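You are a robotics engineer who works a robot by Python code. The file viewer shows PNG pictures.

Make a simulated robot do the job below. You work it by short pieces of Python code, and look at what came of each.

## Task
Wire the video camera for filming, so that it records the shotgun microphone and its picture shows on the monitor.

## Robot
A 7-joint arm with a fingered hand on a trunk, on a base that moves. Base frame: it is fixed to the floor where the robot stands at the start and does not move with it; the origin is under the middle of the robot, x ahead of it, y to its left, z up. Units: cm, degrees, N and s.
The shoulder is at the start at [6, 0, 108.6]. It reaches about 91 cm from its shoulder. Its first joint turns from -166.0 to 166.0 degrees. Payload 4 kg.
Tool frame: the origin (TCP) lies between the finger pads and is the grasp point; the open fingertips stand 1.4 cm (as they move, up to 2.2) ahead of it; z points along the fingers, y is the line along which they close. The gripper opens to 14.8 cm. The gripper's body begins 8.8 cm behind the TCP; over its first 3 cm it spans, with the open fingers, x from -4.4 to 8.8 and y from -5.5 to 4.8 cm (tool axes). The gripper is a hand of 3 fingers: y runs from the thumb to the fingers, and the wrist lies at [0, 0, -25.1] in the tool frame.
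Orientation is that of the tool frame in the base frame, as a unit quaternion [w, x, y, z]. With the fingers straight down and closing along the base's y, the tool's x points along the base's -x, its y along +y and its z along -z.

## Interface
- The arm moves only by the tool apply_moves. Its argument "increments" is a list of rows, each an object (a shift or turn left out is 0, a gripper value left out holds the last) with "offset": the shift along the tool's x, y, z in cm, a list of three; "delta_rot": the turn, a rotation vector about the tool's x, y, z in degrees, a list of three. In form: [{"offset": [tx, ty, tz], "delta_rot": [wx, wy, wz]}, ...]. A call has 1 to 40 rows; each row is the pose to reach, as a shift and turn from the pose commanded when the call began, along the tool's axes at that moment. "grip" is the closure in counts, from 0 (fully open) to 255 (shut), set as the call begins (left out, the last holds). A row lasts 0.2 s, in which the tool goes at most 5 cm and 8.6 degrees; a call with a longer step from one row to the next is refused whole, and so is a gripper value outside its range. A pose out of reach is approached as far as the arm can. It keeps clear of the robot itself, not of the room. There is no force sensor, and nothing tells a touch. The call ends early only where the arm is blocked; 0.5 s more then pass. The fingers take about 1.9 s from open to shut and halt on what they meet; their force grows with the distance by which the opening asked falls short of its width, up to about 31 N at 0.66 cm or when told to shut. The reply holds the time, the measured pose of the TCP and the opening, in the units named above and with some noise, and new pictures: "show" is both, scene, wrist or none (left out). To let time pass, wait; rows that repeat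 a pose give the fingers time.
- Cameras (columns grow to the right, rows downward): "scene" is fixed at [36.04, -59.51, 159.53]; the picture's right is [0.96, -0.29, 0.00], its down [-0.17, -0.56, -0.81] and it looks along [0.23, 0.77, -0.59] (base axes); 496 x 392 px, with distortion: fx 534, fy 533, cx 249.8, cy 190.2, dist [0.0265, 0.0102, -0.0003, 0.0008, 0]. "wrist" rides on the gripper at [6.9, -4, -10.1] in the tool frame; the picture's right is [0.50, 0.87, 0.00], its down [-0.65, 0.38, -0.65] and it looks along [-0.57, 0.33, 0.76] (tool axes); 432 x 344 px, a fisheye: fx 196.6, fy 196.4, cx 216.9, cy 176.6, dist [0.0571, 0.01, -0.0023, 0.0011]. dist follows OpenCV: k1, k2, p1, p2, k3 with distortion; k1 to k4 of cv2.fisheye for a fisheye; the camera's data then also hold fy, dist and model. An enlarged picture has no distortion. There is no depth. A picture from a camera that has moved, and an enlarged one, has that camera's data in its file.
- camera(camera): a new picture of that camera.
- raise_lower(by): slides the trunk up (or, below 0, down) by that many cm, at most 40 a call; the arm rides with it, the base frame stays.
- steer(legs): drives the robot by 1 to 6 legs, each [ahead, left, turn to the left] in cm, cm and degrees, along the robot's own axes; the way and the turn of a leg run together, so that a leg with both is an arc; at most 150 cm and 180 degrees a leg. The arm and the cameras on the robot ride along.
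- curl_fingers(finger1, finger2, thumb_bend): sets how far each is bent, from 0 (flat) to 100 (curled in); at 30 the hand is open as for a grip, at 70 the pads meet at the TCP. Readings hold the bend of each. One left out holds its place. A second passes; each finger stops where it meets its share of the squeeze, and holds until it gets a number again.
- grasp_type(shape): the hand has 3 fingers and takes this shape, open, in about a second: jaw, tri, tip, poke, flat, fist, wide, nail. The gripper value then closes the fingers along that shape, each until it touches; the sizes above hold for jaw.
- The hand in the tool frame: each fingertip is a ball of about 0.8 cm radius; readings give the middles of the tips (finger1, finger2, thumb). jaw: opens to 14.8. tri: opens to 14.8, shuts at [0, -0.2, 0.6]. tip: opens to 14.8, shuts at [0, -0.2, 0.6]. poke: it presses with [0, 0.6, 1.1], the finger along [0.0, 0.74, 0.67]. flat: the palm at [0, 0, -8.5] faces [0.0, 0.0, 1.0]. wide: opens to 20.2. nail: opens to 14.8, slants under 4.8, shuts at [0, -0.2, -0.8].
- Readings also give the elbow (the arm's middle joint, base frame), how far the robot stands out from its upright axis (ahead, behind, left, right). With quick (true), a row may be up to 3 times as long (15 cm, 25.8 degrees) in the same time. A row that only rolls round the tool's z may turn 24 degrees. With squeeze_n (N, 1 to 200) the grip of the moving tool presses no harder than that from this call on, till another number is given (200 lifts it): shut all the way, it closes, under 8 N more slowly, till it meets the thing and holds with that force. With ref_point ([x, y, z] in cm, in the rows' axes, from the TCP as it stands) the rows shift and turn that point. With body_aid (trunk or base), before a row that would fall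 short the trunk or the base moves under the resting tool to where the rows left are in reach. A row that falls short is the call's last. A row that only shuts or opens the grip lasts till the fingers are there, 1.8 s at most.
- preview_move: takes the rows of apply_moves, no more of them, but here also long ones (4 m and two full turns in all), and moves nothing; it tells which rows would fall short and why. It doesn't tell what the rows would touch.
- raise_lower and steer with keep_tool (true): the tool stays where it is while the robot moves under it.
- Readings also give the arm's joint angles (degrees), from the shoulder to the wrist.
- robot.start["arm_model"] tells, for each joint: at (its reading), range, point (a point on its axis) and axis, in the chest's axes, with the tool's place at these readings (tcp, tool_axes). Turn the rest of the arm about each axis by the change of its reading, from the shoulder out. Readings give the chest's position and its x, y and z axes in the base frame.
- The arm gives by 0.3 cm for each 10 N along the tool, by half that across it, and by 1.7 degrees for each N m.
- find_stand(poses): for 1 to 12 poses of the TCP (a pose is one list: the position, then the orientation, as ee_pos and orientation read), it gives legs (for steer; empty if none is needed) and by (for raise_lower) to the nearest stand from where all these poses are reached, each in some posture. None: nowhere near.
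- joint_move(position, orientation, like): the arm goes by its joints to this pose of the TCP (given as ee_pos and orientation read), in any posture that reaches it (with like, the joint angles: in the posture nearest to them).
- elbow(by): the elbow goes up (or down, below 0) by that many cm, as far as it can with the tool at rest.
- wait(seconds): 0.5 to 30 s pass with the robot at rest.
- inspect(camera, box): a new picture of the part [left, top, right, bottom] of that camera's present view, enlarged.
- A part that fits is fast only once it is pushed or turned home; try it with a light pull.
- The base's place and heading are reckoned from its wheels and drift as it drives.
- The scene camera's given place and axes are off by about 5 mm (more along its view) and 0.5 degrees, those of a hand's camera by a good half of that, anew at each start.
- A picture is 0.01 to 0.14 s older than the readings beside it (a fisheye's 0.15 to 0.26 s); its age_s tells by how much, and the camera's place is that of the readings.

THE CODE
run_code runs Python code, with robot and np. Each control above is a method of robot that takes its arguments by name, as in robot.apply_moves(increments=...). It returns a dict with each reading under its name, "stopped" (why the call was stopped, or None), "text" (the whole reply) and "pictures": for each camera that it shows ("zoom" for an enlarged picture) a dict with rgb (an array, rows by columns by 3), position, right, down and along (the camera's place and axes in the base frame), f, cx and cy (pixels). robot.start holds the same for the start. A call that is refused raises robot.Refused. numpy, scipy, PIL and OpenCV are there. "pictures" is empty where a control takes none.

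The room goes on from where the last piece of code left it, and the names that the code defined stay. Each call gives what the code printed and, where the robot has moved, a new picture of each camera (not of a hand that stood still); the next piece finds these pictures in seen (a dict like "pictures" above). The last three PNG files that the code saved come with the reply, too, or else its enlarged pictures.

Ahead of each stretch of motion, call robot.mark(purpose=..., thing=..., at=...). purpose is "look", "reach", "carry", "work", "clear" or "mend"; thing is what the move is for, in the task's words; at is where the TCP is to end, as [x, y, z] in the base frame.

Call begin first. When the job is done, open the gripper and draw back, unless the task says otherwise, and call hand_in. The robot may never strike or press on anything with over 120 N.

Request:
begin()

```text
The code runs in /workdir/runs/start0.
time: 0.0
ee_pos: [28.36, -19.52, 120.6]
orientation: [0.0, -0.001, 1.0, 0.0]
gripper_width: 14.78
shape: jaw
bend: [30.0, 30.0, 30.0]
fingertips: [[7.12, 4.15, 0.58], [-7.21, 4.1, 0.64], [0.01, -8.2, 0.62]]
joint angles: [4.3, -12.8, -29.5, 101.4, -6.3, 89.8, -123.1]
elbow: [1.61, -1.48, 141.75]
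trunk travel left (down, up): [-52.1, 6.9]
robot x, y, heading: [-0.11, -0.29, 0.1]
stands out: [36.7, 28.5, 33.6, 28.6]
chest position: [0.05, -0.05, 108.49]
chest axes: [[1.0, 0.0, 0.0], [0.0, 1.0, 0.0], [0.0, 0.0, 1.0]]
at 0 s; pictures: scene, wrist
```

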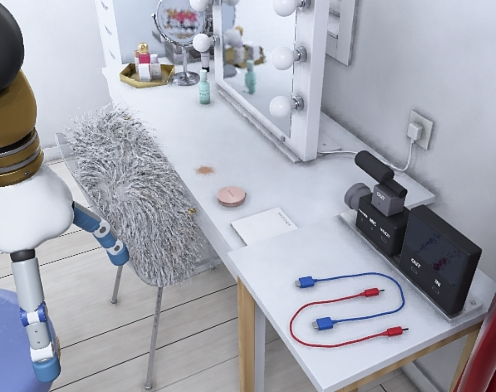

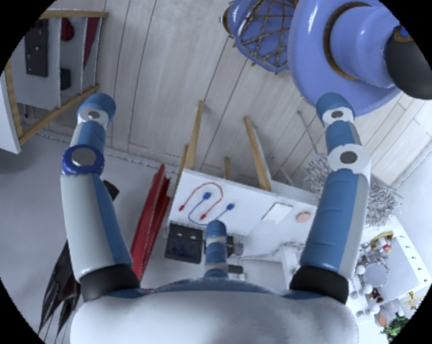

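```python
print(robot.start.keys())
print(robot.start['arm_model'])
for k,v in robot.start['pictures'].items(): print(k,{a:b for a,b in v.items() if a!='rgb'})
r1=robot.inspect(camera='scene',box=[330,140,496,330])
r2=robot.inspect(camera='scene',box=[280,255,420,365])
r3=robot.inspect(camera='scene',box=[340,170,420,260])
print(r1['text'])
print({a:b for a,b in r1['pictures']['zoom'].items() if a!='rgb'},r1['pictures']['zoom']['rgb'].shape)
```

```text
dict_keys(['stopped', 'text', 'time', 'ee_pos', 'orientation', 'gripper_width', 'shape', 'bend', 'fingertips', 'joint angles', 'elbow', 'trunk travel left (down, up)', 'robot x, y, heading', 'stands out', 'chest position', 'chest axes', 'pictures', 'arm_model'])
{'at': [4.26, -12.8, -29.48, 101.36, -6.29, 89.79, -123.12], 'range': [[-164.0, 164.0], [-84.0, 118.0], [-147.0, 147.0], [2.0, 147.0], [-164.0, 164.0], [-115.0, 115.0], [-172.0, 172.0]], 'point': [[6.0, 0.0, -16.17], [6.0, 0.0, 0.02], [3.77, 0.16, 9.87], [1.52, -1.47, 33.55], [9.98, -7.46, 37.14], [28.41, -19.48, 37.08], [28.41, -19.48, 30.08]], 'axis': [[0.0, 0.0, -1.0], [0.0742, 0.9972, 0.0], [-0.2209, 0.0164, 0.9752], [0.5432, 0.8325, 0.1091], [0.8377, -0.5462, -0.0031], [0.5462, 0.8377, -0.0005], [0.0003, -0.0008, -1.0]], 'slides': [False, False, False, False, False, False, False], 'tcp': [28.41, -19.5, 12.01], 'tool_axes': [[-1.0, -0.0003, -0.0003], [-0.0003, 1.0, -0.0008], [0.0003, -0.0008, -1.0]]}
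scene {'position': array([ 36.04, -59.51, 159.53]), 'right': array([ 0.9577, -0.2878,  0.    ]), 'down': array([-0.1692, -0.563 , -0.8089]), 'along': array([ 0.2328,  0.7747, -0.5879]), 'f': 534.0, 'cx': 249.8, 'cy': 190.2, 'fy': 533.0, 'dist': array([ 0.0265,  0.0102, -0.0003,  0.0008,  0.    ]), 'model': 'radial', 'age_s': 0.071}
wrist {'position': array([ 21.45, -23.52, 130.75]), 'right': array([-0.5006,  0.8657, -0.001 ]), 'down': array([0.6541, 0.379 , 0.6546]), 'along': array([ 0.5671,  0.3269, -0.756 ]), 'f': 196.6, 'cx': 216.9, 'cy': 176.6, 'fy': 196.4, 'dist': array([ 0.0571,  0.01  , -0.0023,  0.0011]), 'model': 'fisheye', 'age_s': 0.235}
2.04 times; it has an f, cx and cy of its own
{'position': array([ 36.04, -59.51, 159.53]), 'right': array([ 0.9577, -0.2878,  0.    ]), 'down': array([-0.1692, -0.563 , -0.8089]), 'along': array([ 0.2328,  0.7747, -0.5879]), 'f': 1090.4, 'cx': -31.9, 'cy': 102.4, 'age_s': 0.071} (388, 496, 3)
at 0 s; pictures: 002_zoom.png, 003_zoom.png, 004_zoom.png
```

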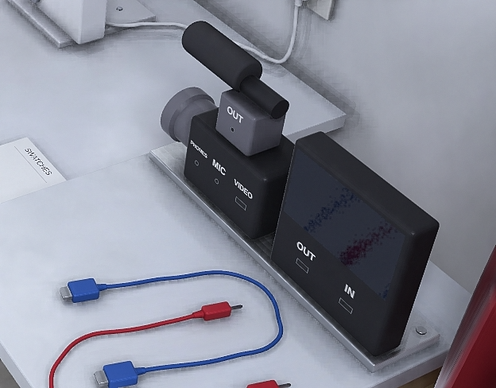

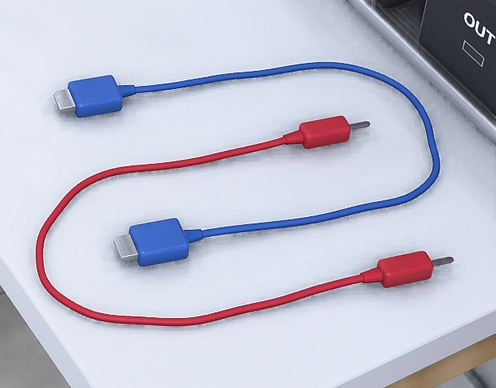

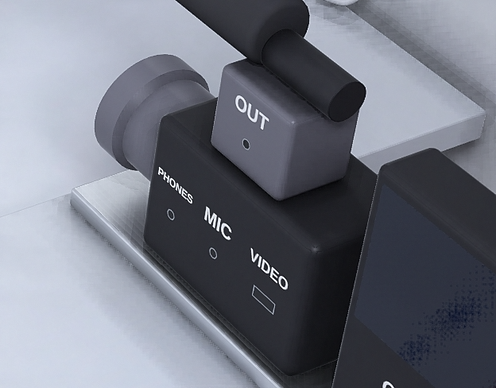

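```python
import cv2, PIL.Image as I
Z={}
def zoom(name,cam,box):
    r=robot.inspect(camera=cam,box=box); Z[name]=r['pictures']['zoom']; return Z[name]
zoom('w0','wrist',[150,160,280,290])
zoom('w1','wrist',[165,175,245,235])
zoom('s0','scene',[395,235,475,310])
for k in Z: print(k,{a:b for a,b in Z[k].items() if a!='rgb'},Z[k]['rgb'].shape)
Z['sA']=r1['pictures']['zoom'];Z['sB']=r2['pictures']['zoom'];Z['sC']=r3['pictures']['zoom']
```

```text
w0 {'position': array([ 21.45, -23.52, 130.75]), 'right': array([-0.5006,  0.8657, -0.001 ]), 'down': array([0.6541, 0.379 , 0.6546]), 'along': array([ 0.5671,  0.3269, -0.756 ]), 'f': 573.2, 'cx': 222.7, 'cy': 51.9, 'age_s': 0.235} (432, 432, 3)
w1 {'position': array([ 21.45, -23.52, 130.75]), 'right': array([-0.5006,  0.8657, -0.001 ]), 'down': array([0.6541, 0.379 , 0.6546]), 'along': array([ 0.5671,  0.3269, -0.756 ]), 'f': 1020.4, 'cx': 281.5, 'cy': 61.1, 'age_s': 0.235} (432, 432, 3)
s0 {'position': array([ 36.04, -59.51, 159.53]), 'right': array([ 0.9577, -0.2878,  0.    ]), 'down': array([-0.1692, -0.563 , -0.8089]), 'along': array([ 0.2328,  0.7747, -0.5879]), 'f': 2762.9, 'cx': -705.3, 'cy': -231.1, 'age_s': 0.071} (388, 496, 3)
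at 0 s; pictures: 005_zoom.png, 006_zoom.png, 007_zoom.png
```

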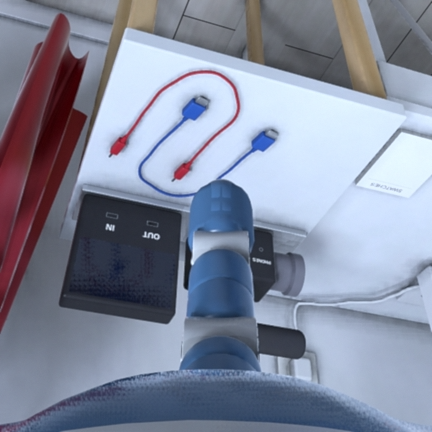

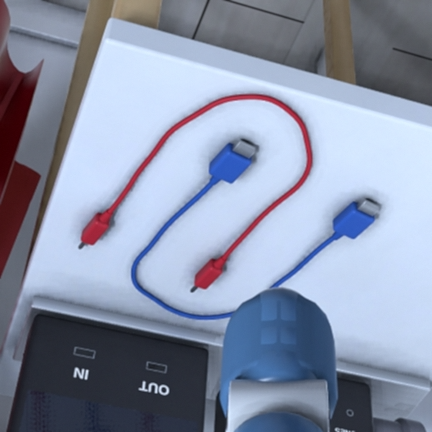

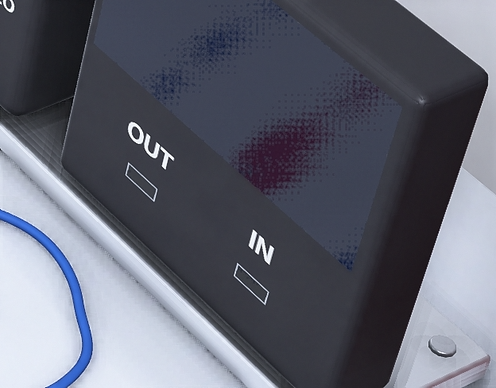

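```python
def ray(p,uv):
    u,v=uv
    if p.get('model')=='fisheye':
        K=np.array([[p['f'],0,p['cx']],[0,p['fy'],p['cy']],[0,0,1]])
        x,y=cv2.fisheye.undistortPoints(np.array([[[u,v]]],float),K,np.array(p['dist']))[0,0]
    elif p.get('model')=='radial':
        K=np.array([[p['f'],0,p['cx']],[0,p['fy'],p['cy']],[0,0,1]])
        x,y=cv2.undistortPoints(np.array([[[u,v]]],float),K,np.array(p['dist']))[0,0]
    else:
        x=(u-p['cx'])/p['f'];y=(v-p['cy'])/p['f']
    d=p['right']*x+p['down']*y+p['along']
    return np.array(p['position'],float),d/np.linalg.norm(d)
def tri(*obs):
    A=np.zeros((3,3));b=np.zeros(3);rs=[ray(p,uv) for p,uv in obs]
    for o,d in rs:
        M=np.eye(3)-np.outer(d,d);A+=M;b+=M@o
    X=np.linalg.solve(A,b)
    return X,[round(float(np.linalg.norm(np.cross(X-o,d))),2) for o,d in rs]
def onz(p,uv,z):
    o,d=ray(p,uv);return o+d*(z-o[2])/d[2]
def proj(p,X):
    d=np.array(X)-p['position'];c=np.array([d@p['right'],d@p['down'],d@p['along']])
    if p.get('model')=='fisheye':
        K=np.array([[p['f'],0,p['cx']],[0,p['fy'],p['cy']],[0,0,1]])
        return cv2.fisheye.projectPoints(c.reshape(1,1,3),np.zeros(3),np.zeros(3),K,np.array(p['dist']))[0][0,0]
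    return np.array([p['cx']+p['f']*c[0]/c[2],p['cy']+p['f']*c[1]/c[2]])
np.set_printoptions(precision=2,suppress=True)
for n,a,b in [('blueA body',('sB',(95,92)),('w1',(353,220))),('blueA tip',('sB',(57,99)),('w1',(374,205))),('blueB body',('sB',(158,238)),('w1',(230,163))),('blueB tip',('sB',(117,247)),('w1',(249,144))),
 ('redA body',('sB',(324,129)),('w1',(208,273))),('redA tip',('sB',(369,123)),('w1',(192,291))),('redB body',('sB',(405,266)),('w1',(95,229))),('redB tip',('sB',(453,259)),('w1',(80,247))),
 ('IN',('s0',(251,284)),('w1',(84,353))),('OUT',('s0',(141,182)),('w1',(156,367))),('PHONES',('sC',(171,214)),('w1',(350,412)))]:
    print(n,*tri((Z[a[0]],a[1]),(Z[b[0]],b[1])))
S=robot.start['pictures']['scene']
print('corner',tri((S,(326,392)),(Z['w0'],(124,38))))
print('corner2',tri((S,(229,252)),(Z['w0'],(406,115))))
```

```text
blueA body [68.63  9.72 82.07] [0.01, 0.01]
blueA tip [66.48 10.08 81.96] [0.11, 0.11]
blueB body [68.01 -0.8  81.84] [0.02, 0.02]
blueB tip [65.84 -0.52 81.63] [0.07, 0.07]
redA body [79.91  3.66 81.75] [0.04, 0.04]
redA tip [82.71  3.62 81.55] [0.06, 0.06]
redB body [79.63 -5.98 81.54] [0.0, 0.0]
redB tip [82.43 -6.07 81.28] [0.04, 0.04]
IN [89.72 -2.06 85.13] [0.02, 0.02]
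OUT [88.56  3.66 85.21] [0.01, 0.01]
PHONES [85.34 19.89 86.02] [0.0, 0.0]
corner (array([ 63.54, -12.51,  79.51]), [0.24, 0.24])
corner2 (array([56.28, 23.43, 81.03]), [0.04, 0.04])
at 0 s; pictures: none, as the robot has not moved
```

```python
zoom('h0','scene',[0,150,160,392])
zoom('h1','wrist',[40,70,220,330])
zoom('h2','wrist',[230,70,410,330])
print(robot.start['text'])
```

```text
time: 0.0
ee_pos: [28.36, -19.52, 120.6]
orientation: [0.0, -0.001, 1.0, 0.0]
gripper_width: 14.78
shape: jaw
bend: [30.0, 30.0, 30.0]
fingertips: [[7.12, 4.15, 0.58], [-7.21, 4.1, 0.64], [0.01, -8.2, 0.62]]
joint angles: [4.3, -12.8, -29.5, 101.4, -6.3, 89.8, -123.1]
elbow: [1.61, -1.48, 141.75]
trunk travel left (down, up): [-52.1, 6.9]
robot x, y, heading: [-0.11, -0.29, 0.1]
stands out: [36.7, 28.5, 33.6, 28.6]
chest position: [0.05, -0.05, 108.49]
chest axes: [[1.0, 0.0, 0.0], [0.0, 1.0, 0.0], [0.0, 0.0, 1.0]]
at 0 s; pictures: 008_zoom.png, 009_zoom.png, 010_zoom.png
```

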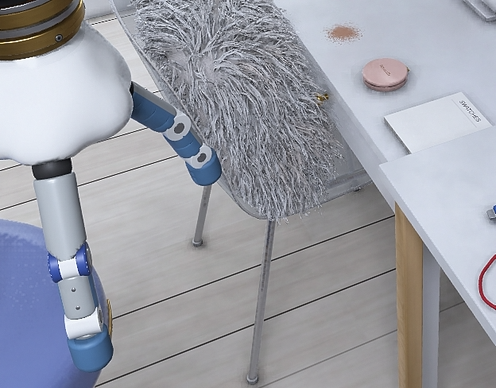

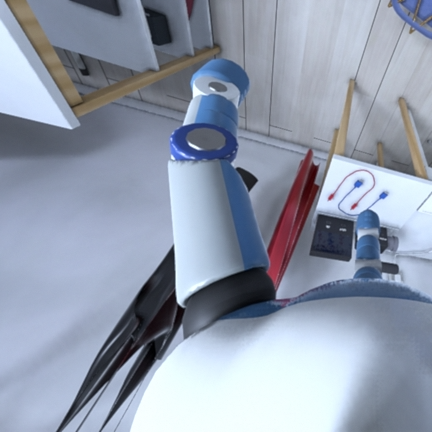

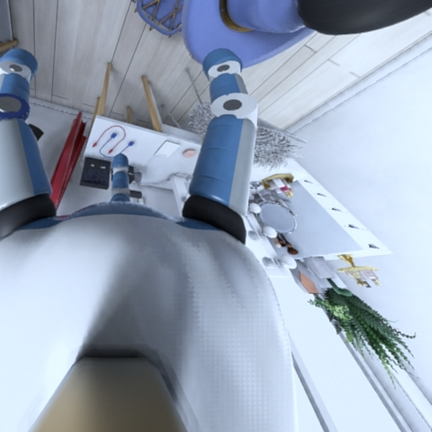

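```python
zoom('pA','scene',[288,266,328,298])
zoom('pB','scene',[305,308,345,340])
zoom('pD','scene',[376,316,416,348])
for k in ['pA','pB','pD']: print(k,Z[k]['f'],Z[k]['rgb'].shape)
```

```text
pA 6477.7 (388, 496, 3)
pB 6477.7 (388, 496, 3)
pD 6477.7 (388, 496, 3)
at 0 s; pictures: 011_zoom.png, 012_zoom.png, 013_zoom.png
```

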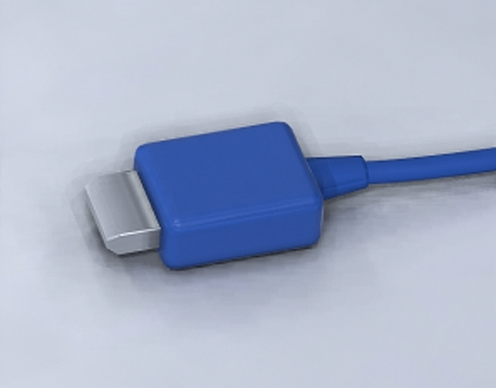

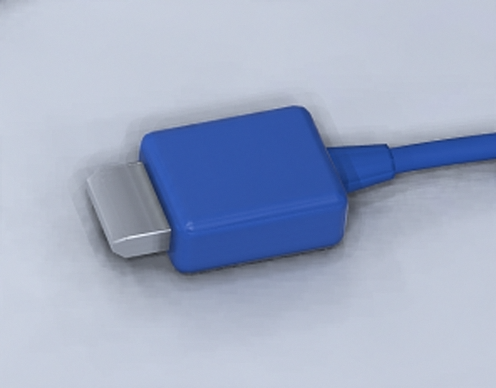

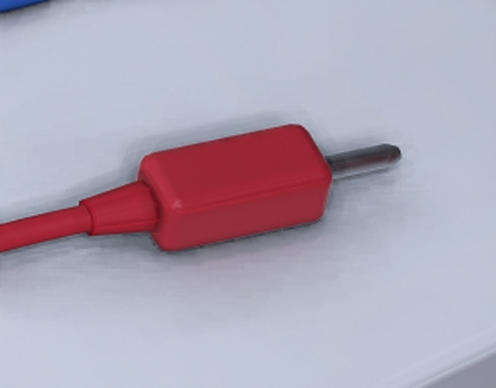

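```python
from scipy.optimize import least_squares
from scipy.spatial.transform import Rotation as Rot
def fitbox(p,top,bot,z0,yaw0,c0):
    def pts(q):
        x,y,yaw,L,W,H=q; a=np.array([np.cos(yaw),np.sin(yaw),0]);b=np.array([-a[1],a[0],0]);c=np.array([x,y,z0])
        up=np.array([0,0,H])
        return [c-a*L/2+b*W/2+up,c+a*L/2+b*W/2+up,c+a*L/2-b*W/2+up,c-a*L/2-b*W/2+up,c-a*L/2-b*W/2,c+a*L/2-b*W/2]
    f=lambda q:np.concatenate([proj(p,X)-u for X,u in zip(pts(q),top+bot)])
    s=least_squares(f,[*c0,yaw0,3,2,1.2]); q=s.x.copy(); q[2]=np.degrees(q[2]); return q,np.abs(s.fun).max()
print(fitbox(Z['pA'],[(131,143),(288,117),(328,196),(163,225)],[(165,276),(323,247)],81.1,0,(68,10)))
print(fitbox(Z['pB'],[(136,132),(304,101),(352,196),(179,228)],[(178,279),(344,247)],81.0,0,(68,-1)))
print(fitbox(Z['pD'],[(137,155),(300,119),(336,165),(168,203)],[(166,256),(327,219)],80.8,0,(79,-6)))
print('blue tip',[onz(Z['pA'],u,81.9) for u in [(84,183),(104,236),(136,170),(160,229)]], 'relief',onz(Z['pA'],(366,171),81.7),onz(Z['pA'],(496,159),81.4))
print('red tip',onz(Z['pD'],(402,151),81.45),onz(Z['pD'],(322,168),81.45),onz(Z['pD'],(83,218),81.45))
d=np.array([np.cos(np.radians(11.3)),np.sin(np.radians(11.3)),0]);P0=np.array([89.72,-2.06,85.13])
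def onpl(p,uv,P0=P0,n=d):
    o,r=ray(p,uv);return o+r*((P0-o)@n)/(r@n)
for n,k,u in [('PHONES','sC',(171,214)),('MIC','sC',(213,253)),('VIDEO','sC',(263,299)),('micOUT','sC',(246,144)),('camtopL','sC',(163,113)),('camtopR','sC',(316,247)),('cambotL','sC',(143,245)),('micbox tl','sC',(221,66)),('micbox tr','sC',(293,122)),('micbox br','sC',(280,201)),
  ('mon tl','sA',(296,138)),('mon tr','sA',(418,226)),('mon bl','sA',(271,259)),('mon br','sA',(373,358)),('IN tl','s0',(237,263)),('IN tr','s0',(268,291)),('IN br','s0',(266,305)),('IN bl','s0',(234,276))]:
    print(n,onpl(Z[k],u))
print(tri((Z['sA'],(418,226)),(Z['w0'],(62,293))),tri((Z['sA'],(296,138)),(Z['w0'],(175,311))))
```

```text
(array([68.65,  9.78, -3.15,  2.77,  1.9 ,  1.18]), np.float64(3.2853458474123727))
(array([68.01, -0.88, -3.01,  2.71,  1.93,  1.15]), np.float64(3.0501608649335594))
(array([79.62, -6.  , -1.21,  2.72,  1.01,  1.14]), np.float64(5.952855058178102))
blue tip [array([66.42, 10.53, 81.9 ]), array([66.31,  9.31, 81.9 ]), array([67.35, 10.56, 81.9 ]), array([67.24,  9.2 , 81.9 ])] relief [71.07  9.62 81.7 ] [73.39  9.52 81.4 ]
red tip [82.36 -6.21 81.45] [81.04 -6.15 81.45] [77.14 -5.95 81.45]
PHONES [85.34 19.88 86.03]
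MIC [86.   16.58 85.96]
VIDEO [86.75 12.82 85.91]
micOUT [86.17 15.7  93.36]
camtopL [85.01 21.53 91.28]
camtopR [87.26 10.28 91.11]
cambotL [85.   21.54 82.74]
micbox tl [85.68 18.14 96.32]
micbox tr [86.69 13.08 96.43]
micbox br [86.72 12.95 91.89]
mon tl [87.76  7.72 97.86]
mon tr [90.6  -6.44 98.63]
mon bl [87.82  7.47 82.71]
mon br [90.56 -6.27 82.28]
IN tl [89.56 -1.27 85.44]
IN tr [89.87 -2.81 85.44]
IN br [89.89 -2.89 84.79]
IN bl [89.57 -1.29 84.79]
(array([91.55, -5.79, 96.98]), [0.6, 0.6]) (array([88.2 ,  8.12, 97.06]), [0.32, 0.32])
at 0 s; pictures: none, as the robot has not moved
```

```python
W0=robot.start['pictures']['wrist']
for n,u in [('leg1 foot',(201,102)),('leg2 foot',(246,117)),('stool foot',(300,112)),('leg3',(227,158)),('leg4',(187,146))]:
    print(n,onz(W0,u,0))
for n,u in [('stool foot1',(148,388)),('stool foot2',(113,302))]: print(n,onz(S,u,0))
for n,u in [('stool seat',(160,288)),('stool seat',(58,135)),('stool seat',(220,262))]: print(n,onz(S,u,47))
for n,u in [('table FL',(229,252)),('table',(320,385)),('table back',(485,318))]: print(n,onz(S,u,81))
AM=robot.start['arm_model']
q0=np.array(AM['at']);PT=np.array(AM['point']);AX=np.array(AM['axis']);RNG=np.array(AM['range'])
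AX=AX/np.linalg.norm(AX,axis=1)[:,None]
TA=np.array(AM['tool_axes']).T
def fk(q,chest,head=0,full=False):
    R=np.eye(3);t=np.zeros(3);pts=[]
    for i in range(7):
        pts.append(R@PT[i]+t)
        Ri=Rot.from_rotvec(AX[i]*np.radians(q[i]-q0[i])).as_matrix()
        t=R@(PT[i]-Ri@PT[i])+t;R=R@Ri
    H=Rot.from_euler('z',head,degrees=True).as_matrix()
    p=H@(R@np.array(AM['tcp'])+t)+chest;Ro=H@R@TA
    if full: return p,Ro,[H@x+chest for x in pts]
    return p,Ro
print(fk(q0,np.array([0.05,-0.05,108.49]),full=True))
zoom('floor','wrist',[130,0,410,240])
```

```text
leg1 foot [ 66.53 -10.18   0.  ]
leg2 foot [60.3  22.79  0.  ]
stool foot [35.13 54.24  0.  ]
leg3 [98.02 30.09  0.  ]
leg4 [103.78  -3.18   0.  ]
stool foot1 [33.95 52.26  0.  ]
stool foot2 [26.05 94.39  0.  ]
stool seat [42.29 50.53 47.  ]
stool seat [ 15.37 149.26  47.  ]
stool seat [61.33 55.95 47.  ]
table FL [56.3  23.51 81.  ]
table [ 62.43 -12.15  81.  ]
table back [97.51 -7.69 81.  ]
(array([ 28.46, -19.55, 120.5 ]), array([[-1., -0.,  0.],
       [-0.,  1., -0.],
       [-0., -0., -1.]]), [array([ 6.05, -0.05, 92.32]), array([  6.05,  -0.05, 108.51]), array([  3.82,   0.11, 118.36]), array([  1.57,  -1.52, 142.04]), array([ 10.03,  -7.51, 145.63]), array([ 28.46, -19.53, 145.57]), array([ 28.46, -19.53, 138.57])])
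at 0 s; pictures: 014_zoom.png
```

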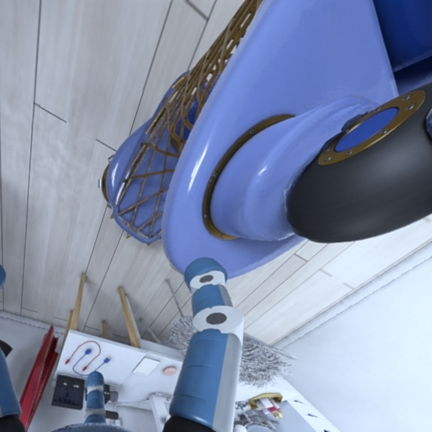

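```python
def Rtool(yaw,th,roll=0):
    f=np.array([np.cos(np.radians(yaw)),np.sin(np.radians(yaw)),0]);u=np.array([0,0,1.]);l=np.cross(u,f)
    c,s=np.cos(np.radians(th)),np.sin(np.radians(th))
    R=np.column_stack([l,f*c+u*s,f*s-u*c])
    return Rot.from_rotvec(f*np.radians(roll)).as_matrix()@R
def quat(R):
    x,y,z,w=Rot.from_matrix(R).as_quat();return [w,x,y,z]
def Rq(q): return Rot.from_quat([q[1],q[2],q[3],q[0]]).as_matrix()
def ik(p,R,chest,qs,w=0.002):
    def f(q):
        a,b=fk(q,chest)
        return np.concatenate([a-p,Rot.from_matrix(b@R.T).as_rotvec()*30,w*(q-qs)*np.array([1,1,3,1,3,1,.3])])
    s=least_squares(f,np.clip(qs,RNG[:,0]+1,RNG[:,1]-1),bounds=(RNG[:,0],RNG[:,1]));return s.x,np.abs(s.fun[:6]).max()
poses={'A':((69.8,9.7,82.5),177,-160),'B':((69.2,-.9,82.5),177,-160),'IN':((86.7,-2.7,86),11,0),'VIDEO':((83.8,12.2,87),11,0),'C':((78.8,3.7,82.5),-1,0),'D':((78.5,-6,82.5),-1,0),'MIC':((83,16,87),11,0),'OUT':((83,15,94),11,0)}
for b in [(20,0),(20,-8),(22,-12)]:
    print(b)
    for n,(p,yw,q7) in poses.items():
        q,e=ik(np.array(p),Rtool(yw,24),np.array([*b,108.5]),np.array([0,30,0,70,0,70,q7]))
        print(' ',n,q.round(0),round(e,2))
print(robot.find_stand(poses=[list(p)+quat(Rtool(yw,24)) for p,yw,_ in poses.values()])['text'])
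```

```text
(20, 0)
  A [  -8.   54.    3.   81.    3.   69. -169.] 0.0
  B [   9.   52.   12.   85.   -9.   67. -172.] 0.0
  IN [ 11.  45.   8.  93.   5.  20. -21.] 0.0
  VIDEO [-12.  41.  -0.  98.  -1.  18.   2.] 0.0
  C [ -9.  40.  -4. 112.  -1.   4.   8.] 0.0
  D [ 12.  40.   5. 112.   1.   4.  -8.] 0.0
  MIC [-19.  41.  -3.  97.  -2.  18.   8.] 0.0
  OUT [-17.  33.  -1.  96.  -2.  27.   6.] 0.0
(20, -8)
  A [ -15.   56.    5.   75.    5.   71. -161.] 0.0
  B [  -5.   52.    2.   84.    2.   67. -171.] 0.0
  IN [-1. 44.  4. 93.  2. 19. -9.] 0.0
  VIDEO [-24.  44.  -4.  92.  -3.  21.  13.] 0.0
  C [-24.  42. -11. 109.  -3.   7.  21.] 0.0
  D [ -5.  39.  -3. 113.  -0.   4.   5.] 0.0
  MIC [-29.  45.  -6.  90.  -5.  22.  19.] 0.0
  OUT [-27.  37.  -4.  89.  -5.  30.  17.] 0.0
(22, -12)
  A [ -19.   56.    6.   77.    6.   69. -157.] 0.0
  B [  -9.   50.    4.   88.    4.   65. -167.] 0.0
  IN [-8. 42.  1. 97.  0. 17. -3.] 0.0
  VIDEO [-31.  43.  -7.  92.  -5.  21.  20.] 0.0
  C [-33.  41. -14. 110.  -3.   7.  28.] 0.0
  D [-15.  38.  -7. 117.  -0.   2.  11.] 0.0
  MIC [-35.  45.  -8.  90.  -6.  23.  25.] 0.0
  OUT [-33.  37.  -6.  89.  -7.  31.  24.] 0.0
legs: [[22.5, 0.0, 0.0]]
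by: 0.0
at 0 s; pictures: scene, wrist
```

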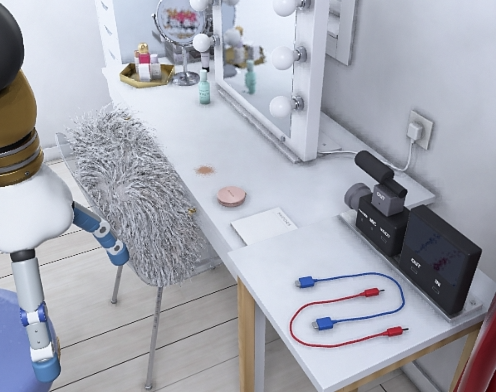

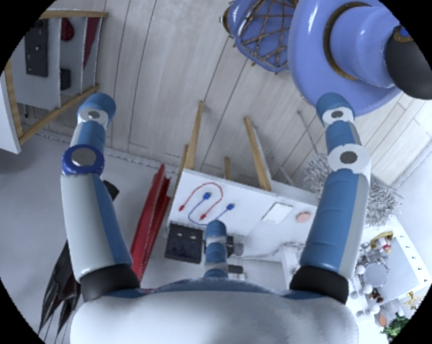

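```python
for b in [(18,-11,108.5),(18,-11,98.5),(18,-12,92)]:
    print(b)
    for n,(p,yw,q7) in poses.items():
        q,e=ik(np.array(p),Rtool(yw,24),np.array(b),np.array([0,30,0,70,0,70,q7]))
        print(' ',n,q.round(0),round(e,2),fk(q,np.array(b),full=True)[2][3])
```

```text
(18, -11, 108.5)
  A [ -17.   61.    5.   65.    5.   76. -159.] 0.0 [ 53.78  -1.49 121.52]
  B [  -8.   56.    3.   77.    3.   71. -168.] 0.0 [ 53.54  -6.67 124.5 ]
  IN [-6. 47.  2. 87.  1. 22. -5.] 0.0 [ 51.08  -8.25 128.66]
  VIDEO [-26.  48.  -5.  83.  -4.  25.  16.] 0.0 [ 48.74   0.79 128.41]
  C [-27.  44. -11. 102.  -4.  11.  25.] 0.0 [ 47.63   0.21 130.02]
  D [-11.  41.  -5. 108.  -1.   7.  10.] 0.0 [ 48.64  -6.68 131.33]
  MIC [-31.  49.  -6.  81.  -5.  27.  21.] 0.0 [ 48.14   2.93 127.74]
  OUT [-29.  42.  -4.  80.  -6.  35.  19.] 0.0 [ 46.26   0.99 131.04]
(18, -11, 98.5)
  A [ -17.   52.    5.   64.    6.   86. -157.] 0.0 [ 51.45  -2.15 116.25]
  B [  -8.   46.    3.   76.    3.   82. -168.] 0.0 [ 50.47  -7.05 119.27]
  IN [-6. 38.  2. 84.  1. 34. -5.] 0.0 [ 47.5   -8.53 122.77]
  VIDEO [-25.  39.  -3.  80.  -5.  38.  15.] 0.0 [ 45.88  -0.97 122.33]
  C [-25.  33.  -8. 101.  -8.  24.  27.] 0.0 [ 43.4   -2.58 124.96]
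  D [-10.  29.  -4. 107.  -4.  20.  11.] 0.0 [ 43.32  -7.91 126.16]
  MIC [-30.  41.  -4.  77.  -6.  39.  20.] 0.0 [ 45.6    0.98 121.68]
  OUT [-28.  36.  -3.  72.  -6.  49.  18.] 0.0 [ 44.18  -0.53 123.61]
(18, -12, 92)
  A [ -18.   49.    5.   58.    6.   95. -155.] 0.0 [ 50.35  -2.96 111.27]
  B [  -9.   42.    3.   71.    4.   90. -166.] 0.0 [ 48.83  -7.83 114.66]
  IN [-7. 34.  1. 78.  1. 44. -3.] 0.0 [ 45.73  -9.19 117.84]
  VIDEO [-26.  36.  -2.  73.  -5.  48.  16.] 0.0 [ 44.62  -2.3  117.06]
  C [-24.  27.  -6.  97. -10.  34.  27.] 0.0 [ 41.03  -4.78 120.38]
  D [-10.  23.  -3. 103.  -5.  30.  13.] 0.0 [ 40.27  -9.24 121.59]
  MIC [-30.  38.  -3.  70.  -6.  49.  20.] 0.0 [ 44.55  -0.41 116.31]
  OUT [-28.  35.  -2.  62.  -6.  60.  18.] 0.0 [ 43.85  -1.43 117.34]
at 0 s; pictures: none, as the robot has not moved
```

```python
robot.mark(purpose='reach',thing='blue video cable, first plug',at=[69.8,9.7,82.5])
r=robot.steer(legs=[[19,-12,0]]);print(r['text'])
r=robot.raise_lower(by=-10);print(r['text'])
last=r
```

```text
time: 2.1
ee_pos: [47.28, -31.63, 120.49]
orientation: [0.0, -0.001, 1.0, 0.0]
gripper_width: 14.78
shape: jaw
bend: [30.0, 30.0, 30.0]
fingertips: [[7.12, 4.15, 0.58], [-7.21, 4.1, 0.64], [0.01, -8.2, 0.62]]
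joint angles: [4.3, -12.8, -29.5, 101.4, -6.3, 89.8, -123.1]
elbow: [20.36, -13.47, 142.29]
trunk travel left (down, up): [-52.1, 6.9]
robot x, y, heading: [18.84, -12.54, -0.1]
stands out: [36.7, 34.1, 33.6, 32.2]
chest position: [18.94, -12.06, 108.58]
chest axes: [[1.0, -0.0012, -0.0001], [0.0012, 1.0, 0.0001], [0.0001, -0.0001, 1.0]]
time: 3.9
ee_pos: [47.31, -31.66, 110.5]
orientation: [0.0, -0.001, 1.0, 0.0]
gripper_width: 14.78
shape: jaw
bend: [30.0, 30.0, 30.0]
fingertips: [[7.12, 4.15, 0.58], [-7.21, 4.1, 0.64], [0.01, -8.2, 0.62]]
joint angles: [4.4, -12.9, -29.3, 101.6, -6.3, 89.6, -123.1]
elbow: [20.33, -13.37, 132.38]
trunk travel left (down, up): [-42.1, 16.9]
robot x, y, heading: [18.8, -12.52, -0.1]
stands out: [36.7, 34.1, 33.6, 32.2]
chest position: [18.86, -12.03, 98.57]
chest axes: [[1.0, -0.0012, 0.0], [0.0012, 1.0, 0.0], [0.0, 0.0, 1.0]]
at 4 s; pictures: scene, wrist
```

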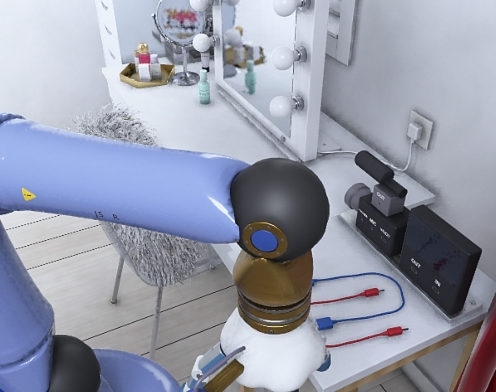

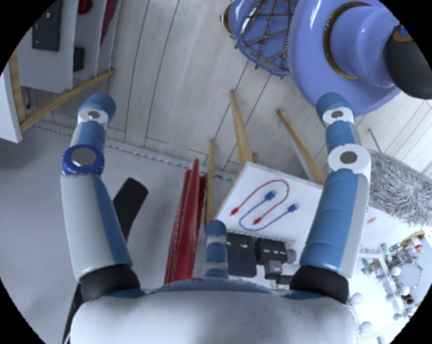

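```python
from scipy.spatial.transform import Slerp
from scipy.interpolate import PchipInterpolator
CMD={'p':np.array(last['ee_pos']),'R':Rq(last['orientation'])}
def plan(wps,vmax=3.5,amax=6.5,ease=True,nmin=1):
    """wps: list of (p,R); smooth path from the commanded pose through them"""
    P=[CMD['p']]+[np.array(w[0],float) for w in wps];Rs=[CMD['R']]+[w[1] for w in wps]
    seg=[max(np.linalg.norm(P[i+1]-P[i])/vmax,np.degrees(Rot.from_matrix(Rs[i].T@Rs[i+1]).magnitude())/amax,1e-3) for i in range(len(wps))]
    T=np.concatenate([[0],np.cumsum(seg)]);sp=PchipInterpolator(T,np.array(P));sl=Slerp(T,Rot.from_matrix(np.array(Rs)))
    n=max(nmin,int(np.ceil(T[-1]))+(2 if ease and T[-1]>1.5 else 0))
    while True:
        w=np.ones(n)
        if ease and n>=4: w[0]=w[-1]=0.35;w[1]=w[-2]=0.75
        t=np.clip(np.cumsum(w)/w.sum()*T[-1],0,T[-1]);ps=sp(t);rs=sl(t).as_matrix()
        pp=np.vstack([P[0],ps]);rr=[Rs[0]]+list(rs)
        if np.linalg.norm(np.diff(pp,axis=0),axis=1).max()<4.8 and max(np.degrees(Rot.from_matrix(rr[i].T@rr[i+1]).magnitude()) for i in range(n))<8.4: break
        n+=1
    rows=[{'offset':[float(x) for x in Rs[0].T@(p-P[0])],'delta_rot':[float(x) for x in np.degrees(Rot.from_matrix(Rs[0].T@R).as_rotvec())]} for p,R in zip(ps,rs)]
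    return rows,ps[-1],rs[-1]
def report(r):
    global last
    last=r;p=np.array(r['ee_pos']);R=Rq(r['orientation'])
    print('t',r['time'],'stopped',r['stopped'],'pos',p,'err',p-CMD['p'],'roterr',np.degrees(Rot.from_matrix(R@CMD['R'].T).as_rotvec()),'\n  q',r['joint angles'],'bend',r['bend'],'tips',r['fingertips'],'w',r['gripper_width'],'chest',r['chest position'])
def go(wps,vmax=3.5,amax=6.5,ease=True,nmin=1,**kw):
    rows,p,R=plan(wps,vmax,amax,ease,nmin)
    assert len(rows)<=40,len(rows)
    r=robot.apply_moves(increments=rows,**kw);CMD['p']=p;CMD['R']=R;report(r)
    if r['stopped']: print(r['text'])
    return r
def pv(wps,**kw):
    rows,_,_=plan(wps,**kw);print(len(rows),robot.preview_move(increments=rows)['text'])
w1=((63,-5,96),Rtool(115,8))
pv([w1,((68,7,90),Rtool(170,22)),((69.8,9.7,82.5),Rtool(177,24))])
r=go([w1],grip=185)
```

```text
23 every row is in reach
fingertips at the last pose, as now bent (base frame): [[65.5, 2.8, 83.7], [66.3, 16.9, 83.7], [77.1, 9.2, 78.7]]
t 7.1 stopped None pos [62.98 -4.97 96.01] err [-0.02  0.03  0.01] roterr [-0.16  0.1  -0.45] 
  q [-13.4, 9.2, -8.4, 106.0, 9.4, 68.0, -113.3] bend [59.0, 59.0, 59.0] tips [[2.37, 1.38, 0.58], [-2.38, 1.38, 0.63], [0.03, -2.79, 0.63]] w 3.99 chest [18.87, -12.02, 98.57]
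at 7 s; pictures: scene, wrist
```

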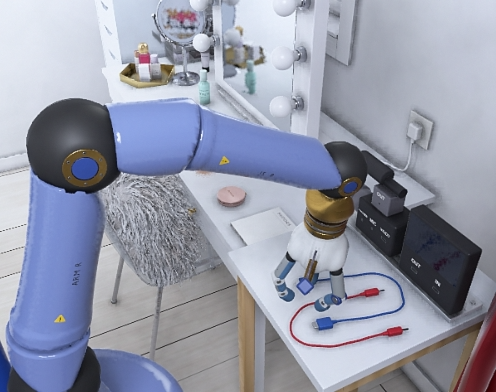

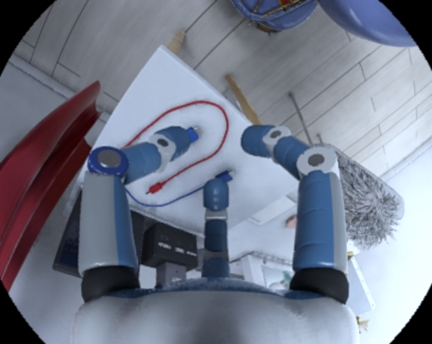

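```python
zoom('hs1','scene',[255,200,375,330])
r=robot.curl_fingers(thumb_bend=100);report(r)
zoom('hs2','scene',[255,200,375,330])
zoom('w2','wrist',[110,70,320,280])
```

```text
t 8.4 stopped None pos [62.97 -4.98 96.01] err [-0.03  0.02  0.01] roterr [-0.14 -0.01 -0.46] 
  q [-13.4, 9.2, -8.4, 106.0, 9.4, 68.0, -113.3] bend [59.0, 59.0, 100.0] tips [[2.37, 1.38, 0.58], [-2.38, 1.38, 0.63], [-0.04, 2.78, -3.72]] w 3.66 chest [18.87, -12.02, 98.57]
at 8 s; pictures: scene, wrist, 023_zoom.png, 025_zoom.png, 026_zoom.png
```

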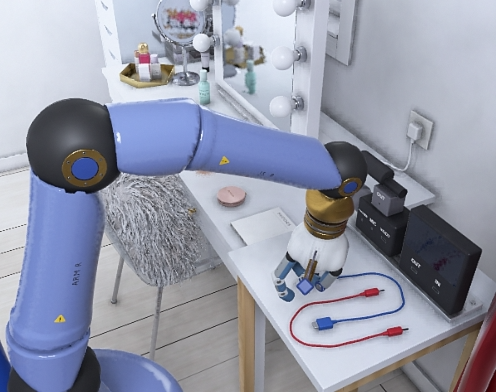

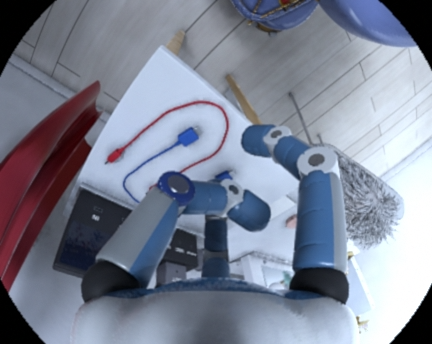

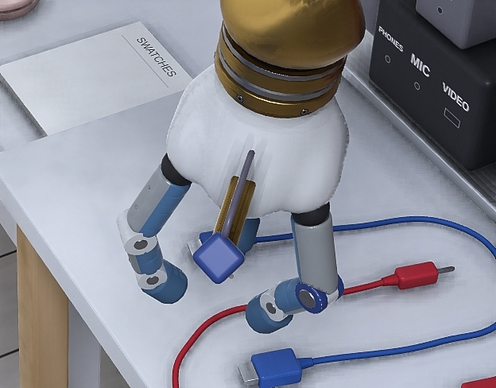

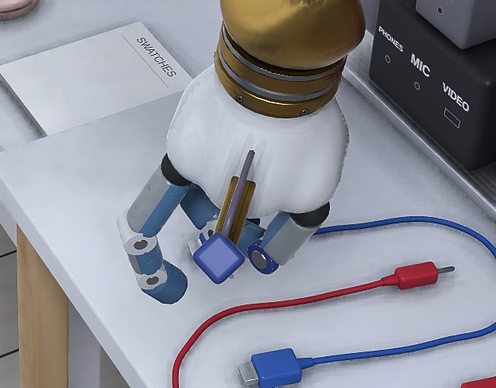

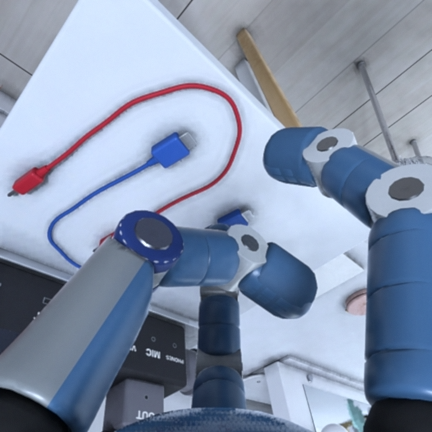

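```python
p=np.array(last['ee_pos']);R=Rq(last['orientation'])
T=lambda X:R.T@(X-p)
for n,a,b in [('f1 knuckle',(405,188),(140,245)),('f1 distal',(327,143),(152,281)),('th knuckle',(153,232),(262,261)),('th distal',(250,242),(227,227))]:
    X,e=tri((Z['w2'],a),(Z['hs2'],b));print(n,T(X),e)
# by the finger's plane
def onplane_tool(pic,uv,n,off):
    o,dd=ray(pic,uv);o=T(o);dd=R.T@dd;return o+dd*(off-o@n)/(dd@n)
n1=np.array([.5,-.866,0]);e1=np.array([.866,.5,0])
for n,a in [('f1 knuckle',(405,188)),('f1 distal',(327,143))]:
    X=onplane_tool(Z['w2'],a,n1,0.95);print(n,X@e1,X[2])
for n,a in [('th knuckle',(153,232)),('th distal',(250,242))]:
    print(n,onplane_tool(Z['w2'],a,np.array([1.,0,0]),0.95))
print('tip1 in w2',proj(Z['w2'],p+R@np.array(last['fingertips'][0])),'tip1 in hs2',proj(Z['hs2'],p+R@np.array(last['fingertips'][0])),'cam',proj(Z['hs2'],Z['w2']['position']))
print('thumb in w2',proj(Z['w2'],p+R@np.array(last['fingertips'][2])))
zoom('w3','wrist',[230,110,300,180])
for X in [(2.37,1.38,.58)]:
    print(proj(Z['w3'],p+R@np.array(X)),Z['w3']['f'])
for a in [(60,150),(60,230),(130,100),(130,290)]:
    X=onplane_tool(Z['w3'],a,n1,0);print(a,X@e1,X[2])
```

```text
f1 knuckle [ 4.84  3.33 -2.55] [0.07, 0.07]
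f1 distal [3.56 2.96 1.43] [0.1, 0.1]
th knuckle [ 2.92 -2.84 -6.  ] [0.0, 0.0]
th distal [-2.64  3.37  1.73] [0.08, 0.08]
f1 knuckle 5.490329726106234 -4.149063055182763
f1 distal 4.450457370991696 -1.098237671087352
th knuckle [ 0.95 -2.35 -3.9 ]
th distal [ 0.95  0.73 -2.7 ]
tip1 in w2 [279.81 162.29] tip1 in hs2 [190.7  281.32] cam [234.29 259.33]
thumb in w2 [287.62 304.81]
[118.74 222.09] 1097.1
(60, 150) 2.2300533242024256 2.7908674546050207
(60, 230) 2.0437807150042984 0.9637561416579494
(130, 100) 3.277170621015633 3.1643047707280374
(130, 290) 2.683463692504093 -0.747906206951745
at 8 s; pictures: 028_zoom.png
```

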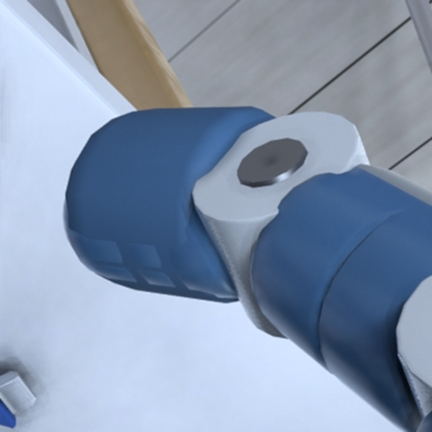

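```python
E1=np.array([np.cos(np.pi/6),.5,0]);EL=np.array([.5,-np.cos(np.pi/6),0]);EZ=np.array([0,0,1.])
def RF(yaw,th,roll=0):
    f=np.array([np.cos(np.radians(yaw)),np.sin(np.radians(yaw)),0]);u=np.array([0,0,1.]);l=np.cross(u,f)
    c,s=np.cos(np.radians(th)),np.sin(np.radians(th))
    R=np.column_stack([f*c+u*s,l,f*s-u*c])@np.column_stack([E1,EL,EZ]).T
    return Rot.from_rotvec(f*np.radians(roll)).as_matrix()@R
print(np.linalg.det(RF(10,30)))
POSE={}
def zoom(name,cam,box):
    r=robot.inspect(camera=cam,box=[int(round(b)) for b in box]); Z[name]=r['pictures']['zoom']; Z[name]['cam']=cam
    Z[name]['tp']=np.array(last['ee_pos']);Z[name]['tR']=Rq(last['orientation']); return Z[name]
zoom('v1B','wrist',[165,112,210,157])
zoom('v1D','wrist',[95,135,140,180])
zoom('v1IN','wrist',[70,185,130,245])
for n,(p_,yw,q7) in poses.items():
    q,e=ik(np.array(p_),RF(yw,32),np.array([18.9,-12,98.5]),np.array([0,30,0,70,0,70,q7+55]))
    print(' ',n,q.round(0),round(e,2))
```

```text
1.0000000000000002
  A [-17.  59.   6.  54.   8.  96. -96.] 0.0
  B [  -8.   52.    4.   68.    5.   91. -107.] 0.0
  IN [-6. 34.  2. 95.  1. 20. 56.] 0.0
  VIDEO [-31.  35.  -8.  91.  -8.  24.  81.] 0.0
  C [-38.  31. -21. 110.  -9.  11.  93.] 0.0
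  D [-19.  27. -12. 116.  -3.   6.  74.] 0.0
  MIC [-36.  37. -10.  88. -10.  26.  86.] 0.0
  OUT [-33.  31.  -7.  84. -10.  35.  84.] 0.0
at 8 s; pictures: 029_zoom.png, 030_zoom.png, 031_zoom.png
```

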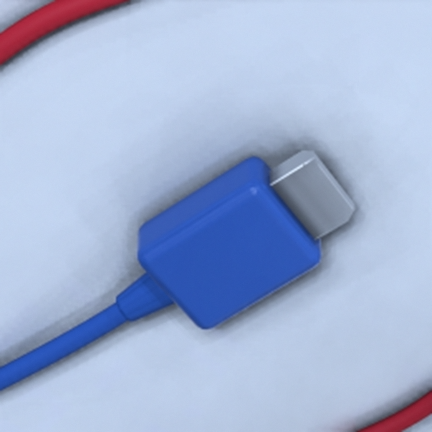

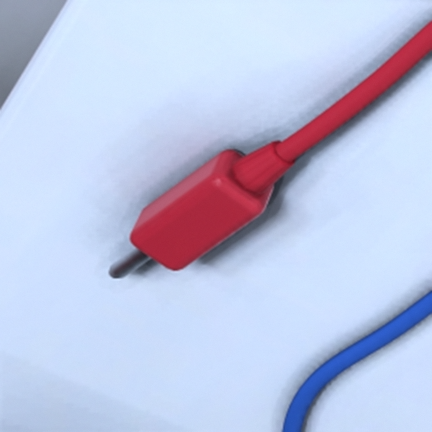

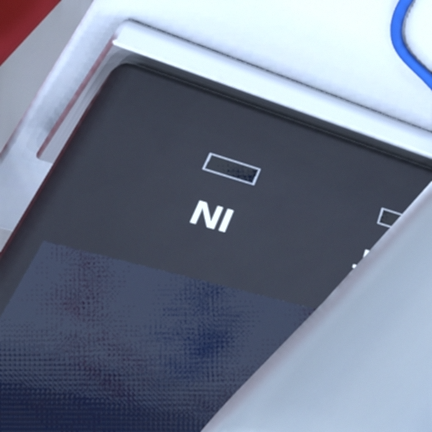

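```python
print('B top centre',onz(Z['v1B'],(232,255),82.2),'tip',onz(Z['v1B'],(335,183),81.8),'scene',onz(Z['pB'],(243,164),82.2))
print('tri B tip',tri((Z['v1B'],(335,183)),(Z['pB'],(101,209))))
print('tri D tip',tri((Z['v1D'],(111,275)),(Z['pD'],(402,151))))
print('tri IN',tri((Z['v1IN'],(232,168)),(Z['s0'],(251,284))))
TH=32
def tcp_for(G,R,r):
    return np.array(G)-R@(-E1*r/2+np.array([0,0,0.6]))
RA=RF(177,TH);aA=np.array([np.cos(np.radians(177)),np.sin(np.radians(177)),0])
GA=np.array([68.65,9.78,81.9])-0.45*aA
pA=tcp_for(GA,RA,2.05);print(pA)
pv([(pA+[0,0,5],RA)])
```

```text
B top centre [68.62 -0.74 82.2 ] tip [66.54 -0.52 81.8 ] scene [67.98 -0.91 82.2 ]
tri B tip (array([66.63,  0.22, 80.42]), [0.35, 0.35])
tri D tip (array([82.58, -5.97, 81.27]), [0.12, 0.12])
tri IN (array([89.94, -1.84, 84.77]), [0.02, 0.02])
[68.55  9.79 82.95]
8 every row is in reach
fingertips at the last pose, as now bent (base frame): [[66.0, 9.9, 89.0], [69.6, 12.1, 86.8], [69.5, 12.1, 91.9]]
at 8 s; pictures: scene, wrist
```

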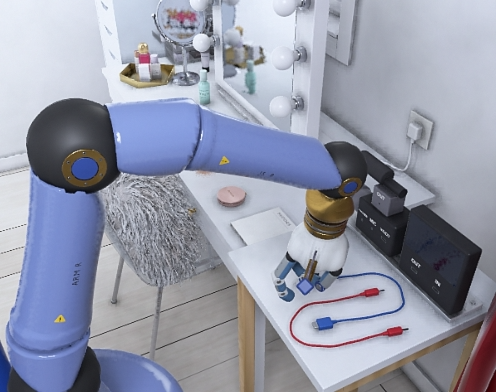

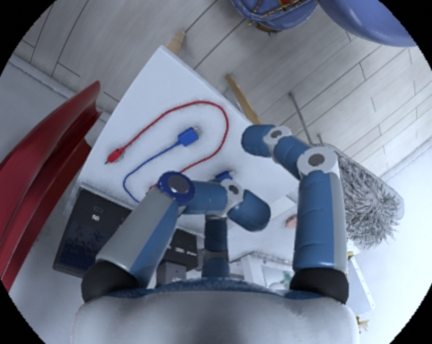

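```python
r=go([(pA+[0.3,0.1,5],RA)],grip=185)
r=robot.curl_fingers(finger1=100);report(r)
zoom('v2','wrist',[130,60,300,230])
zoom('s2','scene',[260,190,420,330])
```

```text
t 10.5 stopped None pos [68.98  9.84 88.11] err [ 0.13 -0.05  0.16] roterr [-0.43  0.23  0.1 ] 
  q [-20.9, 53.9, -0.8, 53.4, 12.8, 102.5, -97.3] bend [59.0, 59.0, 59.0] tips [[2.37, 1.38, 0.58], [-2.46, 1.48, 0.62], [0.07, -2.89, 0.59]] w 4.06 chest [18.88, -12.01, 98.57]
t 11.8 stopped None pos [69.01  9.81 88.1 ] err [ 0.16 -0.08  0.15] roterr [-0.17  0.04 -0.01] 
  q [-20.8, 53.9, -0.8, 53.5, 12.8, 102.3, -97.4] bend [93.0, 59.0, 39.0] tips [[-1.86, -1.14, -3.15], [-2.46, 1.48, 0.62], [0.07, -2.89, 0.59]] w 3.03 chest [18.88, -12.02, 98.57]
at 12 s; pictures: scene, wrist, 036_zoom.png, 037_zoom.png
```

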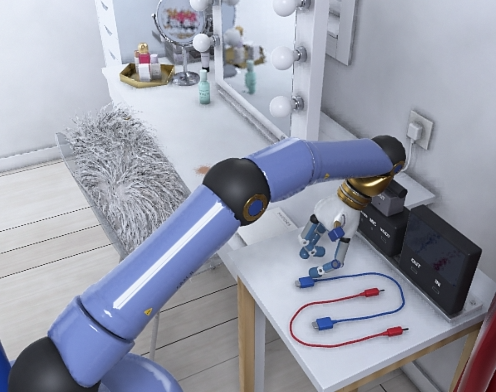

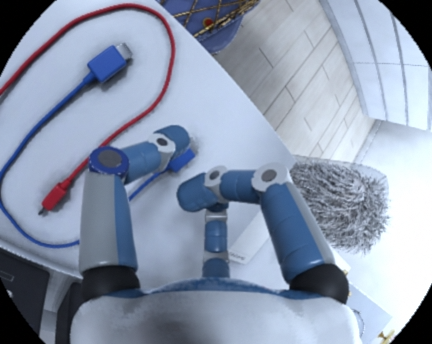

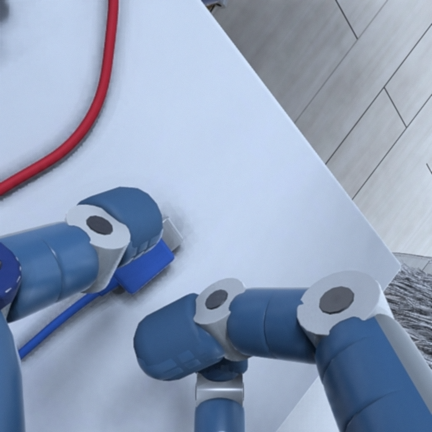

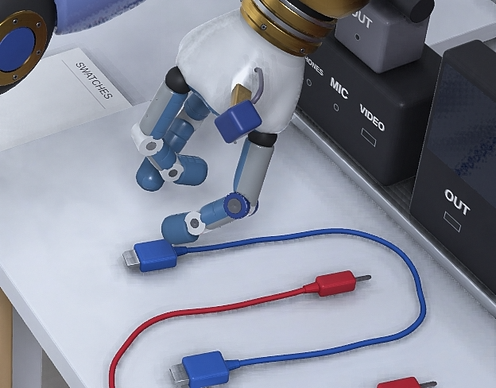

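```python
zoom('v2B','wrist',[80,35,140,95])
zoom('v2A','wrist',[160,130,205,175])
zoom('v2C','wrist',[30,170,85,225])
print(robot.camera(camera='wrist')['text'])
```

```text
taken
at 12 s; pictures: 039_zoom.png, 040_zoom.png, 041_zoom.png
```

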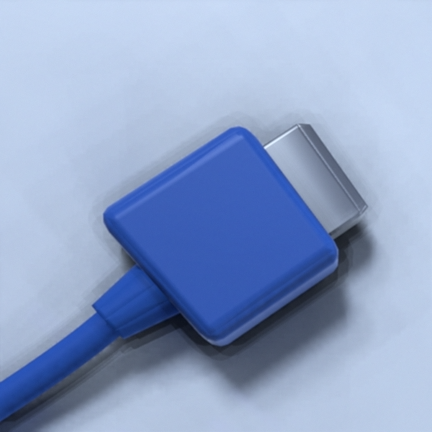

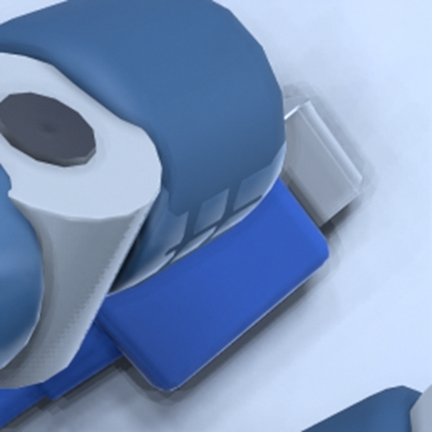

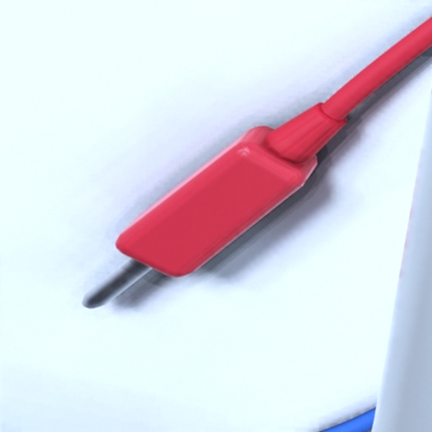

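```python
from scipy.spatial import ConvexHull
def projN(p,X):
    d=np.atleast_2d(X)-p['position'];z=d@p['along']
    return np.column_stack([p['cx']+p['f']*(d@p['right'])/z,p['cy']+p['f']*(d@p['down'])/z])
i_=np.arange(120)+.5;ph=np.arccos(1-2*i_/120);tt=np.pi*(1+5**.5)*i_
SPH=np.column_stack([np.cos(tt)*np.sin(ph),np.sin(tt)*np.sin(ph),np.cos(ph)]);SPH=np.vstack([SPH,np.eye(3),-np.eye(3)])
SG=np.array([[a,b,c] for a in(-1,1) for b in(-1,1) for c in(-1,1)])
def rbox(dim,rr):
    c=SG*(np.array(dim)/2-rr);return (c[:,None]+rr*SPH[None]).reshape(-1,3)
def Rypr(y,p=0,r=0): return Rot.from_euler('ZYX',[y,-p,r],degrees=True).as_matrix()  # pitch>0: nose up
def cmask(img,col):
    a=cv2.GaussianBlur(img.astype(np.float32),(0,0),1.0);R_,G_,B_=a[...,0],a[...,1],a[...,2]
    if col=='blue': return ((B_-G_)/(B_+8)>0.36)&((B_-R_)/(B_+8)>0.45)&(B_>50)
    return ((R_-G_)/(R_+8)>0.33)&(R_>50)
def contour(p,col):
    m=cmask(p['rgb'],col).astype(np.uint8);m=cv2.morphologyEx(m,cv2.MORPH_CLOSE,np.ones((5,5),np.uint8))
    cs,_=cv2.findContours(m,cv2.RETR_EXTERNAL,cv2.CHAIN_APPROX_NONE)
    c=np.vstack([c[:,0] for c in cs if len(c)>60]).astype(float);h,w=m.shape
    return c[(c[:,0]>1)&(c[:,1]>1)&(c[:,0]<w-2)&(c[:,1]<h-2)][::2]
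def sdist(uv,pts):
    eq=ConvexHull(uv).equations;return (pts@eq[:,:2].T+eq[:,2]).max(1)
def draw(p,sets,pts=None,scale=1):
    im=np.ascontiguousarray(p['rgb']).copy()
    if scale!=1: im=cv2.resize(im,None,fx=scale,fy=scale,interpolation=cv2.INTER_CUBIC)
    if pts is not None:
        for u in pts: cv2.circle(im,tuple(int(x) for x in (u+.5)*scale),1,(0,255,0),-1)
    for X in sets:
        uv=(projN(p,X)+.5)*scale-.5;h=uv[ConvexHull(uv).vertices]
        cv2.polylines(im,[(h*16).astype(np.int32)],True,(255,255,0),1,cv2.LINE_AA,4)
    return im
def save(name,ims):
    H=max(i.shape[0] for i in ims);I.fromarray(np.hstack([np.pad(i,((0,H-i.shape[0]),(0,0),(0,0))) for i in ims])).save(name)
cs={k:contour(Z[k],'blue') for k in ['v1B','v2B','pB']}
def res(q):
    X=rbox(q[4:7],q[7])@Rypr(q[3]).T+q[:3]
    out=[sdist(projN(Z[k],X),cs[k]) for k in ['v1B','v2B']]
    out.append(sdist(projN(Z['pB'],X+[q[8],q[9],0]),cs['pB']))
    return np.concatenate(out)
q=np.array([68.6,-.8,81.6,177,2.8,1.95,1.15,.15,-.6,-.1])
for fs in (10,3,1.5): q=least_squares(res,q,loss='cauchy',f_scale=fs,diff_step=None,x_scale=[.1,.1,.1,1,.1,.1,.1,.05,.1,.1]).x
print(q)
X=rbox(q[4:7],q[7])@Rypr(q[3]).T+q[:3]
save('fit.png',[draw(Z['v1B'],[X],cs['v1B']),draw(Z['v2B'],[X],cs['v2B']),draw(Z['pB'],[X+[q[8],q[9],0]],cs['pB'])])
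qB=q
```

```text
[ 70.22  -0.13  80.46 175.92   4.02   1.3    0.51  -0.17  -0.72   0.03]
at 12 s; pictures: fit.png
```

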